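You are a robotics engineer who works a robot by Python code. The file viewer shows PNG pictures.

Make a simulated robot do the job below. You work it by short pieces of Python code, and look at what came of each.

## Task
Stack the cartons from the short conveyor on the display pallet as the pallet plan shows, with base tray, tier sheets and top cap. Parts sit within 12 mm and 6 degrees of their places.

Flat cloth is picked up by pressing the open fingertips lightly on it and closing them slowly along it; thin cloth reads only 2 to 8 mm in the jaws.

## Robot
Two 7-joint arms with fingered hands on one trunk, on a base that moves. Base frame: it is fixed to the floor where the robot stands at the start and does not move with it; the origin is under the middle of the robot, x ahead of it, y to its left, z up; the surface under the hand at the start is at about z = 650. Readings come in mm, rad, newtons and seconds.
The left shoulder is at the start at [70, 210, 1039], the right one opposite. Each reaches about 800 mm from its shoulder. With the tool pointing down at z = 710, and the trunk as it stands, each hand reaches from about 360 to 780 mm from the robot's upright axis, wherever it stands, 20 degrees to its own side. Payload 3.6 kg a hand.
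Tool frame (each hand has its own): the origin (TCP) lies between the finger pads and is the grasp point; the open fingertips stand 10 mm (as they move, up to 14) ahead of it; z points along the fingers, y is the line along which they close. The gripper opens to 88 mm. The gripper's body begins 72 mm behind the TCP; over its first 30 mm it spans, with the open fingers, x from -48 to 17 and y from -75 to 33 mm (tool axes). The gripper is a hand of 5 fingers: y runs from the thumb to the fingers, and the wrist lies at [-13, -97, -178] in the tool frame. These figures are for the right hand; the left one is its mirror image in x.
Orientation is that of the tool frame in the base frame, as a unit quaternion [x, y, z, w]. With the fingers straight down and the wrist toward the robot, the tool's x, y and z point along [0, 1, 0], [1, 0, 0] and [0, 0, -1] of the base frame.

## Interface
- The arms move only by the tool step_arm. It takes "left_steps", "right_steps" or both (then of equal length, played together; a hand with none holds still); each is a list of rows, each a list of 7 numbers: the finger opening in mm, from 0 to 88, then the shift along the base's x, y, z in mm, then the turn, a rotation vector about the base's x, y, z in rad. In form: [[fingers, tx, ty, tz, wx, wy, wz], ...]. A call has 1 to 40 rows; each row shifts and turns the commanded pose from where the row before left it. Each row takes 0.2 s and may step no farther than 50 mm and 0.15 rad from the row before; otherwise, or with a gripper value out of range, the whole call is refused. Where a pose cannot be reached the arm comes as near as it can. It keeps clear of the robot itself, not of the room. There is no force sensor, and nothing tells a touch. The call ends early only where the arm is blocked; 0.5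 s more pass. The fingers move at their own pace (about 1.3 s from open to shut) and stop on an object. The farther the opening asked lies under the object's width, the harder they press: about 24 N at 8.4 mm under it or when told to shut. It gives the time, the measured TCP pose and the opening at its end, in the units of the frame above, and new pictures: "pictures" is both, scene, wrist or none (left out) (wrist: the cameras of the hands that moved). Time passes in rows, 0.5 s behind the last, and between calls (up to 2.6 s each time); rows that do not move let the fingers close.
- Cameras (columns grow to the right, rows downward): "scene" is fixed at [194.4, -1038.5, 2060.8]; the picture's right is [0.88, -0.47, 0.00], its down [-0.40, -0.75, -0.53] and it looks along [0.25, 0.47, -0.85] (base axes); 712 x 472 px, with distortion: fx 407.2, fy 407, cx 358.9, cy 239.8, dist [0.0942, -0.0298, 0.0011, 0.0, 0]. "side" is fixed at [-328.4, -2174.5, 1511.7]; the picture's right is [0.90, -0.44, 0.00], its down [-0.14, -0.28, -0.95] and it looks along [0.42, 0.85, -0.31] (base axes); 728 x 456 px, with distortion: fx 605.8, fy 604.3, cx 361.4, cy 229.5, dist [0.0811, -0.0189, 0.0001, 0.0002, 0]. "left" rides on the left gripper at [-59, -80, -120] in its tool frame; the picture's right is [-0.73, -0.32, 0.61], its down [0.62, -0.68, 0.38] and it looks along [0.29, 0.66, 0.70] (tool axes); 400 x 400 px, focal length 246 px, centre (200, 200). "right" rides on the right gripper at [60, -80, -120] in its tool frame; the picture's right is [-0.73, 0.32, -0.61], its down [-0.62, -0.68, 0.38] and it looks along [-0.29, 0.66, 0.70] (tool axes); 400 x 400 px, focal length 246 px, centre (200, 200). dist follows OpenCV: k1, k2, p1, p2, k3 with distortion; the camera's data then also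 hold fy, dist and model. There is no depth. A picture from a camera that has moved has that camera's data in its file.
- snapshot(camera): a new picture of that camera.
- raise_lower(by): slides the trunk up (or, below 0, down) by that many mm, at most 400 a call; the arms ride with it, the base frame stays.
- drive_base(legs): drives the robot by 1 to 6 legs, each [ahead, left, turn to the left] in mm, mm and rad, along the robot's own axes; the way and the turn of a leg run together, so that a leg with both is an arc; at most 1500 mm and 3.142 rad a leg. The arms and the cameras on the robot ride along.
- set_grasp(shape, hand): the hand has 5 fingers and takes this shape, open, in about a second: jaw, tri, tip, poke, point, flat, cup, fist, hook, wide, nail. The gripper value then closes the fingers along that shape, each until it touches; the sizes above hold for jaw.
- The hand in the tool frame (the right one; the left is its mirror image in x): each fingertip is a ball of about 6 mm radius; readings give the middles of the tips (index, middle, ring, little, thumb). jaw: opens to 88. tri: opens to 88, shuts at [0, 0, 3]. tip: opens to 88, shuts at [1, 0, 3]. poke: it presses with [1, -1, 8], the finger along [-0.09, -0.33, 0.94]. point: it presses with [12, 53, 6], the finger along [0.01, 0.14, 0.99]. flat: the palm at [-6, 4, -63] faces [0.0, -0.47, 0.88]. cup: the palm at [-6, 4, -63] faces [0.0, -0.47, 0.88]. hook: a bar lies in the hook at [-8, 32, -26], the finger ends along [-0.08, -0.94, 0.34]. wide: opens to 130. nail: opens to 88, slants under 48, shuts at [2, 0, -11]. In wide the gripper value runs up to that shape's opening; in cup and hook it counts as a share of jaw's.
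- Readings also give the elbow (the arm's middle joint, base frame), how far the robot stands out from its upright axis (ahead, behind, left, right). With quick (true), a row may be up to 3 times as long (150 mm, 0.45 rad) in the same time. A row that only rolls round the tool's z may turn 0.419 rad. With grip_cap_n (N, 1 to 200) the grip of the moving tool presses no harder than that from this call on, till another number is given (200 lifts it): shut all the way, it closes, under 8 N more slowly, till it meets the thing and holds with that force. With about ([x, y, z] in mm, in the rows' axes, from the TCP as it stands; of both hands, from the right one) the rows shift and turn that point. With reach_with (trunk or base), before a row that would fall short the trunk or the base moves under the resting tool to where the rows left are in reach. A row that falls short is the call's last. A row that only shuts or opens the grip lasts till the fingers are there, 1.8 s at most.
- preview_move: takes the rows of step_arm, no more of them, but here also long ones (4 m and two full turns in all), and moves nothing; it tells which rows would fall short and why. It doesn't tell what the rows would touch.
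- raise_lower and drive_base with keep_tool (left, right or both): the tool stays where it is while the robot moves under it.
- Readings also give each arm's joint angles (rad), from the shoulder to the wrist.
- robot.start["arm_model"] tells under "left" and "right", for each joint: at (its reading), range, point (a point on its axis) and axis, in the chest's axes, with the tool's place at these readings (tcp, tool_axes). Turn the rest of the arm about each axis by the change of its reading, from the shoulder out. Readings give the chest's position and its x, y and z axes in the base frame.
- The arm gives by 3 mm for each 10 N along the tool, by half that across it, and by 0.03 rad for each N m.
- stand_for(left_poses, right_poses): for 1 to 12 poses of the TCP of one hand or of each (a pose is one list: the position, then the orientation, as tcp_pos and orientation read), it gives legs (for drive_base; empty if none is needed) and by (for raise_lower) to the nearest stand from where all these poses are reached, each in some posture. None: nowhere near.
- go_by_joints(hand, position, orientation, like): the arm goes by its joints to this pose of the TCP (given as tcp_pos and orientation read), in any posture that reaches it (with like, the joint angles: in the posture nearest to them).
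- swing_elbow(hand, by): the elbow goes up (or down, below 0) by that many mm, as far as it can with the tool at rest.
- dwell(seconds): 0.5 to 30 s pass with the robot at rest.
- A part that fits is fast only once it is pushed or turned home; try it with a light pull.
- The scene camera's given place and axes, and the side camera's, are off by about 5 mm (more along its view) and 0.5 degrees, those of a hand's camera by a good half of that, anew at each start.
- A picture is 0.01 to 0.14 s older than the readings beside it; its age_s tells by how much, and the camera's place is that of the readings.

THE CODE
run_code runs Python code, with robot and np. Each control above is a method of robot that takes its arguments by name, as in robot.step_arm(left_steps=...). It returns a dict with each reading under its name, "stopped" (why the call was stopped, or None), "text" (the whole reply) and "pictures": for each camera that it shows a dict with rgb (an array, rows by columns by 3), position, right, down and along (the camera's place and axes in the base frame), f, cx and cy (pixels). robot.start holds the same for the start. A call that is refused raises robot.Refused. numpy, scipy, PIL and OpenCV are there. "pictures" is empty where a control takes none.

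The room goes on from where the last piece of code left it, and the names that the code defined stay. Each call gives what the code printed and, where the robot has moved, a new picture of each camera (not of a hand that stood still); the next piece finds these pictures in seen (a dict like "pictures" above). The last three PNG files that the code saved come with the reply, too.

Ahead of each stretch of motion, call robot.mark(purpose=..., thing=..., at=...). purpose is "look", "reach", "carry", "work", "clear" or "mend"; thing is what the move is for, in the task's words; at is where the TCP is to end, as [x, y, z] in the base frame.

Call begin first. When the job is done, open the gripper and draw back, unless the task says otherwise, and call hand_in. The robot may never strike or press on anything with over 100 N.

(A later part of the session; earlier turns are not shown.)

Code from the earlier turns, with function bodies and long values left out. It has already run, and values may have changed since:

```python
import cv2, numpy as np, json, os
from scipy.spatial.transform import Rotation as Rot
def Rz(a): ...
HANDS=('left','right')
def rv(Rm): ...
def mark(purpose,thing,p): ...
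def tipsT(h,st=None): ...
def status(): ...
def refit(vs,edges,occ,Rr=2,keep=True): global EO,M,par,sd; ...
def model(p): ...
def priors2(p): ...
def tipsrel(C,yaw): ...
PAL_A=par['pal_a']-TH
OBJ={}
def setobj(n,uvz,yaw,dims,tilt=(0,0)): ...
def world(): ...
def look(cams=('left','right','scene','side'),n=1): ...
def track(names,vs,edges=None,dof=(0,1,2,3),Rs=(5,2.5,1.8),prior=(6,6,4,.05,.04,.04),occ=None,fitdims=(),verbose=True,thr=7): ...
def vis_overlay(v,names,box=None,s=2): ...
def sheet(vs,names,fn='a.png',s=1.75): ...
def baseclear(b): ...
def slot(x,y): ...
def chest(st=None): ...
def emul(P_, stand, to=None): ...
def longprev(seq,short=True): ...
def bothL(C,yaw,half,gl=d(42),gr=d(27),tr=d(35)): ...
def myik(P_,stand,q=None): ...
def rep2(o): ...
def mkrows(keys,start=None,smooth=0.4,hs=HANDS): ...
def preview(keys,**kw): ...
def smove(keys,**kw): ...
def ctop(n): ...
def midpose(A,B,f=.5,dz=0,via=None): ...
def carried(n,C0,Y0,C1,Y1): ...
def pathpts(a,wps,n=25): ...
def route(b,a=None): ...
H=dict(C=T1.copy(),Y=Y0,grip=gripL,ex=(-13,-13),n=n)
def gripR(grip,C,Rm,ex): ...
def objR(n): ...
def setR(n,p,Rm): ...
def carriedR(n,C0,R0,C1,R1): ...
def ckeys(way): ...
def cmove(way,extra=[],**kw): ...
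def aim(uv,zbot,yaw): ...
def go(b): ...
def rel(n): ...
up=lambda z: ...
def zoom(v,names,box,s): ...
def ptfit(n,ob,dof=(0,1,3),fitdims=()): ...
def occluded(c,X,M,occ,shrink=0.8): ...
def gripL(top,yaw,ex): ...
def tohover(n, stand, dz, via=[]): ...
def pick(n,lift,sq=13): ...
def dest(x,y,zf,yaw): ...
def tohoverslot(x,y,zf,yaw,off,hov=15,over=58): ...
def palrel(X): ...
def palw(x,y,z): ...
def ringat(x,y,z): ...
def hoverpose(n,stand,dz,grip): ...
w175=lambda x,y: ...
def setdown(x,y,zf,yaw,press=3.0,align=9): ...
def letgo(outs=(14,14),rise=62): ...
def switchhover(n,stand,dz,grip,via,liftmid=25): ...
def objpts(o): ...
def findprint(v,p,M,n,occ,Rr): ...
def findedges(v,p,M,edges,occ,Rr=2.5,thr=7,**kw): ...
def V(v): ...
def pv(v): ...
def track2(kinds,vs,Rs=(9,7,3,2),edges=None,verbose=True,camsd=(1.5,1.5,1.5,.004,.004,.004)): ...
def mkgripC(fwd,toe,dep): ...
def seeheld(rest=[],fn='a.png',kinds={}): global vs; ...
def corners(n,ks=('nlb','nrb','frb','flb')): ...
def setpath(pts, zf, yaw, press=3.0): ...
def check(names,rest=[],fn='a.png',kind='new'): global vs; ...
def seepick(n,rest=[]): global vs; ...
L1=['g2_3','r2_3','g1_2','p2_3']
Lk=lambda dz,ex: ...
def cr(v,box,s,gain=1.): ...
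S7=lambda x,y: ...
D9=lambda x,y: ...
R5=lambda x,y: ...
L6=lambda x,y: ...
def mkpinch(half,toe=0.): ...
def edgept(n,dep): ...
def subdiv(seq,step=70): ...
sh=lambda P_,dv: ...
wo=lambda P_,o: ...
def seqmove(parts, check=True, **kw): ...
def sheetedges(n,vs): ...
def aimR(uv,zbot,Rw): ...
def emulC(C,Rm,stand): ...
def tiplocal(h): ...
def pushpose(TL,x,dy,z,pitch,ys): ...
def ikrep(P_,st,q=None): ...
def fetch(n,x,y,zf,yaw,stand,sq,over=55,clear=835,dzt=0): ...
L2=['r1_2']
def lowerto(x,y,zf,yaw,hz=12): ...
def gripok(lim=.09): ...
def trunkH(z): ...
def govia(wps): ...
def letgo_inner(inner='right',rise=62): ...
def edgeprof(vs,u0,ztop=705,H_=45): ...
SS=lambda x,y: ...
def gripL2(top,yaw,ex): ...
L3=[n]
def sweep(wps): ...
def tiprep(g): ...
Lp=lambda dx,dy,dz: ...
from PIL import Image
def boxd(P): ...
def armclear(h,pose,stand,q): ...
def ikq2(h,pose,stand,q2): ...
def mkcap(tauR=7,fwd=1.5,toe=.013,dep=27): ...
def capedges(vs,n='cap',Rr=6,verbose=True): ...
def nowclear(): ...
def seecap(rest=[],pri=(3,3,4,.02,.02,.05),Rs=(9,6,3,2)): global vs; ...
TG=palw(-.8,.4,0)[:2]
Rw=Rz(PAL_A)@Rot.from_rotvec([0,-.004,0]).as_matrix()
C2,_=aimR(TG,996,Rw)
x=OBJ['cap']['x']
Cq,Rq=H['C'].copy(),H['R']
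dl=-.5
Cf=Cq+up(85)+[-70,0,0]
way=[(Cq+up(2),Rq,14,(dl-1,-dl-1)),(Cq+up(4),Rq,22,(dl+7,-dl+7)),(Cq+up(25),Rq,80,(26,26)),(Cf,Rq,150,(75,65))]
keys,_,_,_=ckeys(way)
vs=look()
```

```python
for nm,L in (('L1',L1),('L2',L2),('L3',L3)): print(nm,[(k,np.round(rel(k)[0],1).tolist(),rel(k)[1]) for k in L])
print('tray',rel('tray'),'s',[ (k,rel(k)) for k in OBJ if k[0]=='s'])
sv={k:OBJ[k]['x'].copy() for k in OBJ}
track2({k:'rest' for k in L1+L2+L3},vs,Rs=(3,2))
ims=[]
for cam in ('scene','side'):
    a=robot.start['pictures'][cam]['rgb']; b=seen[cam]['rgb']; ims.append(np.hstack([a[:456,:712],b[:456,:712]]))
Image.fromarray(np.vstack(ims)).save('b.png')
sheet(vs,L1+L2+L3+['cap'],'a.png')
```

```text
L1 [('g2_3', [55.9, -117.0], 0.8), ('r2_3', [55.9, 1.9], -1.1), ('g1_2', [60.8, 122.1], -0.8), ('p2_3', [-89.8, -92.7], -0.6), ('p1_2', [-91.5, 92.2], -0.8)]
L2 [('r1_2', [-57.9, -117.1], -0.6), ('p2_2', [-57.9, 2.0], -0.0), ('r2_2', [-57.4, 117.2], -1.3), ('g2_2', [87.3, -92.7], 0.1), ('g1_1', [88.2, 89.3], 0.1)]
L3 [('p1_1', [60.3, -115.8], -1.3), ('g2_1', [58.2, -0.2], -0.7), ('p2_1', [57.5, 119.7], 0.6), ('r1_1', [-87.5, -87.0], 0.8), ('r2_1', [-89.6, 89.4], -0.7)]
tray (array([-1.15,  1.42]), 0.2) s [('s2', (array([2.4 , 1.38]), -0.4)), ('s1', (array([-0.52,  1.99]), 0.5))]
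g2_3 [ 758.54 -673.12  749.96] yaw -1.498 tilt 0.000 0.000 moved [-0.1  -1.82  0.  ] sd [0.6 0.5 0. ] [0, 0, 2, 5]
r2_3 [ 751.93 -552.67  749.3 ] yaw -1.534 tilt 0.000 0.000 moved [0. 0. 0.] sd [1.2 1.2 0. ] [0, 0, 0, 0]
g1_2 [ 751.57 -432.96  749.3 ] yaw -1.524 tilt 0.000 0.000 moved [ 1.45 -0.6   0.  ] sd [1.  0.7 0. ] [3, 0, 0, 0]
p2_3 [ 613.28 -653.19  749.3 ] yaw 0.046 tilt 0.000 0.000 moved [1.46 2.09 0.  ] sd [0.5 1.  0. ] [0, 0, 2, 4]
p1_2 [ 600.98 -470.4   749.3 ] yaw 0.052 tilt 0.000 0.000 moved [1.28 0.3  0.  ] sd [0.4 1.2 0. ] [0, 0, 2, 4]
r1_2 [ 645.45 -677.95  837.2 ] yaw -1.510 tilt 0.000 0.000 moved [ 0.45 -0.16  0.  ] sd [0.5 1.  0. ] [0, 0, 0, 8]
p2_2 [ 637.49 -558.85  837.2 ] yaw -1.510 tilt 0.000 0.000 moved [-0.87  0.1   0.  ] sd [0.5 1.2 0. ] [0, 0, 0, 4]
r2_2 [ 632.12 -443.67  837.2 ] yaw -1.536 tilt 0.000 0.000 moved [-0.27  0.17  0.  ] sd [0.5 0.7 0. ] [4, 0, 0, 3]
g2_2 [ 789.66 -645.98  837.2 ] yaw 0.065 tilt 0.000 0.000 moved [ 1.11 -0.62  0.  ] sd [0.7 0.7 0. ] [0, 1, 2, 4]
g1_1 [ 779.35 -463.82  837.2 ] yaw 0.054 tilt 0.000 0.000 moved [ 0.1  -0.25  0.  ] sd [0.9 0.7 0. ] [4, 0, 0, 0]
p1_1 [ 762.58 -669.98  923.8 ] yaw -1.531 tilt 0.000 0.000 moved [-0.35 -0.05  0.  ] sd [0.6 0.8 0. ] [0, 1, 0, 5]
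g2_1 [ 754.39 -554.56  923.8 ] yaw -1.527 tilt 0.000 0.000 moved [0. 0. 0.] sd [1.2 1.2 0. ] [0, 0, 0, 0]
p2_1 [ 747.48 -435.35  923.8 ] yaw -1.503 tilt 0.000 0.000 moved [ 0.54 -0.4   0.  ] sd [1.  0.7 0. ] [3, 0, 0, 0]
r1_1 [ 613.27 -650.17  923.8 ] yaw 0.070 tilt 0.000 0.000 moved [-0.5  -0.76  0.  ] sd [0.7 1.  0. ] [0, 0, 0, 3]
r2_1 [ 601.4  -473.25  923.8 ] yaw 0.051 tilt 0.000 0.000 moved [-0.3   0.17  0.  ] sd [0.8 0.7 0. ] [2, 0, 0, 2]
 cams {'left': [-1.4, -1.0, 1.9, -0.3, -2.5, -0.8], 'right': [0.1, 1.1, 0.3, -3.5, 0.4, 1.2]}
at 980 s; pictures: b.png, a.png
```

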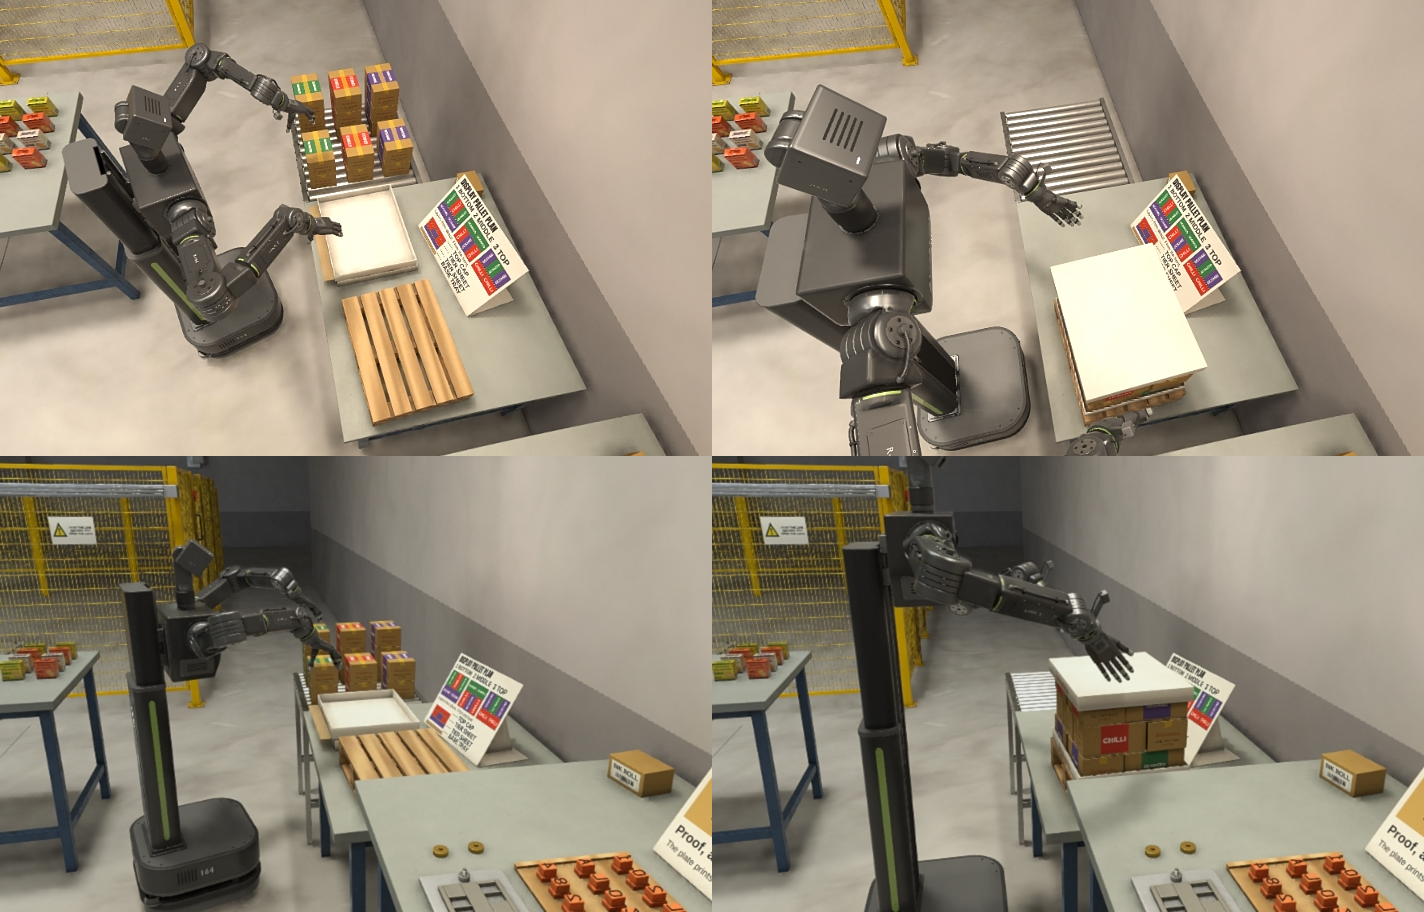

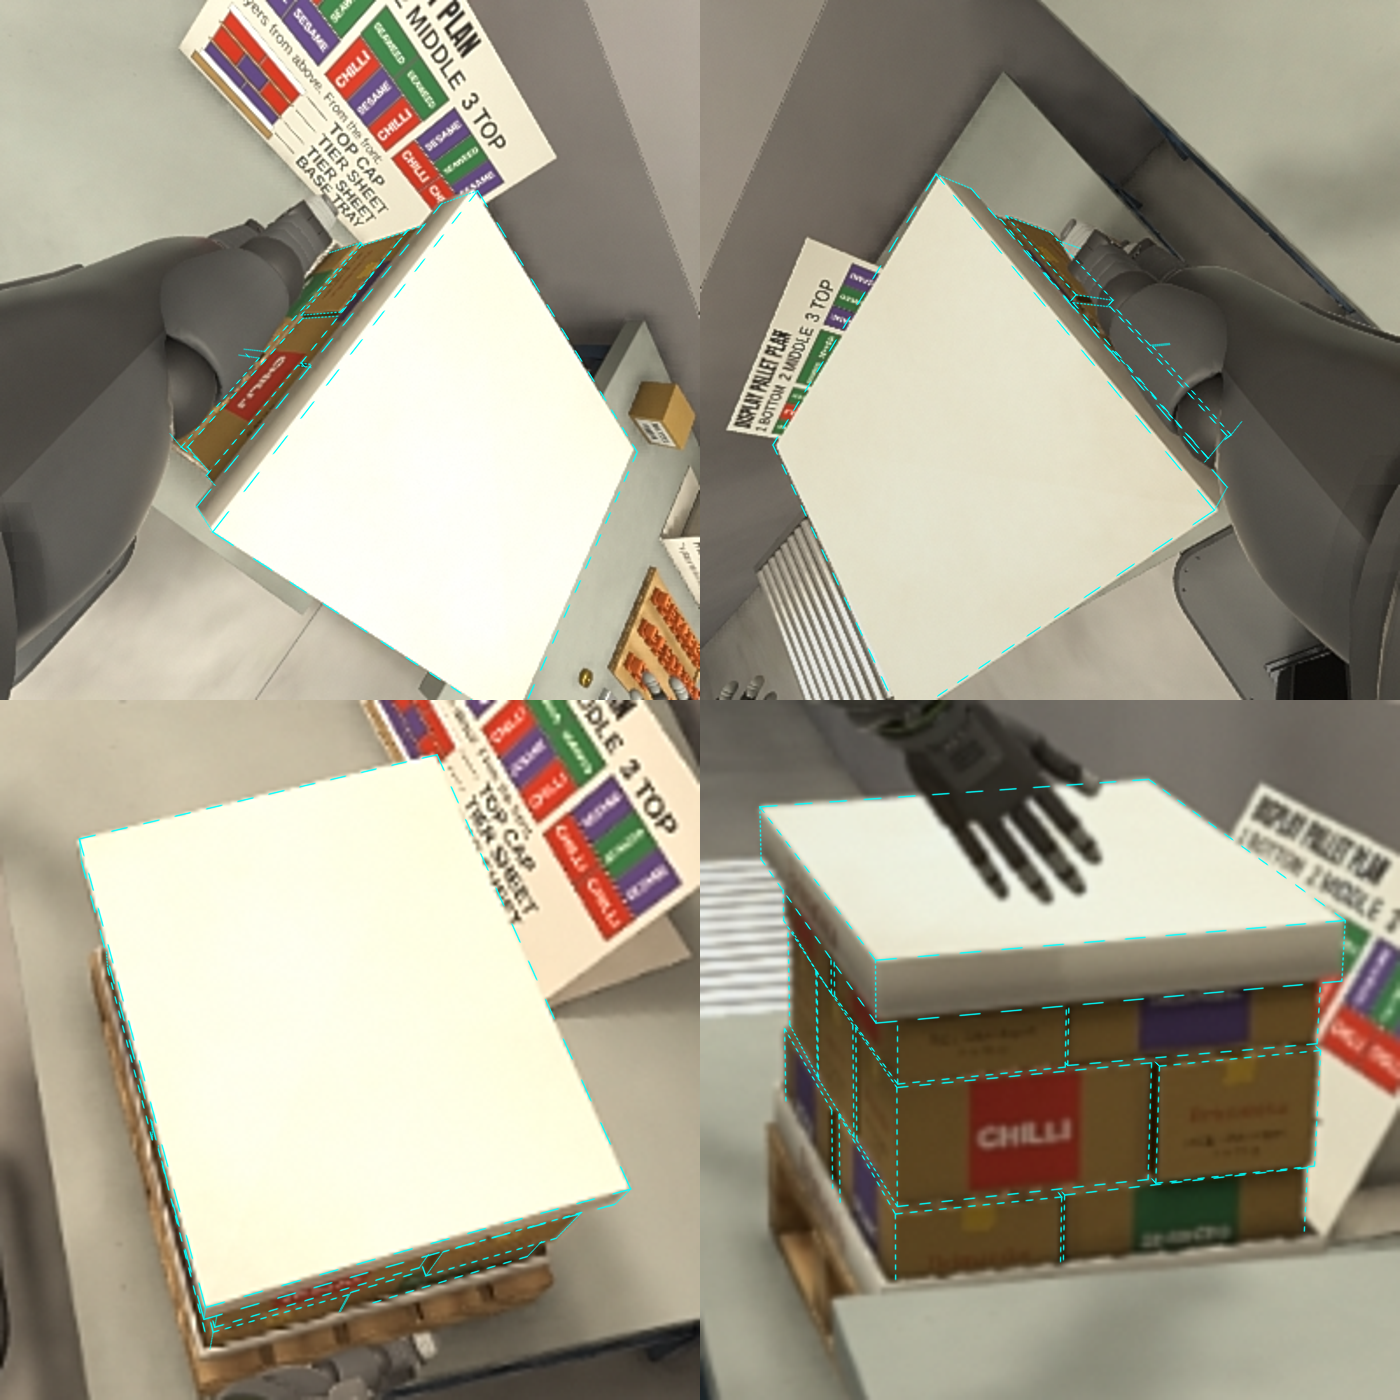

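Request:
hand_in()

```text
Handed in.
```

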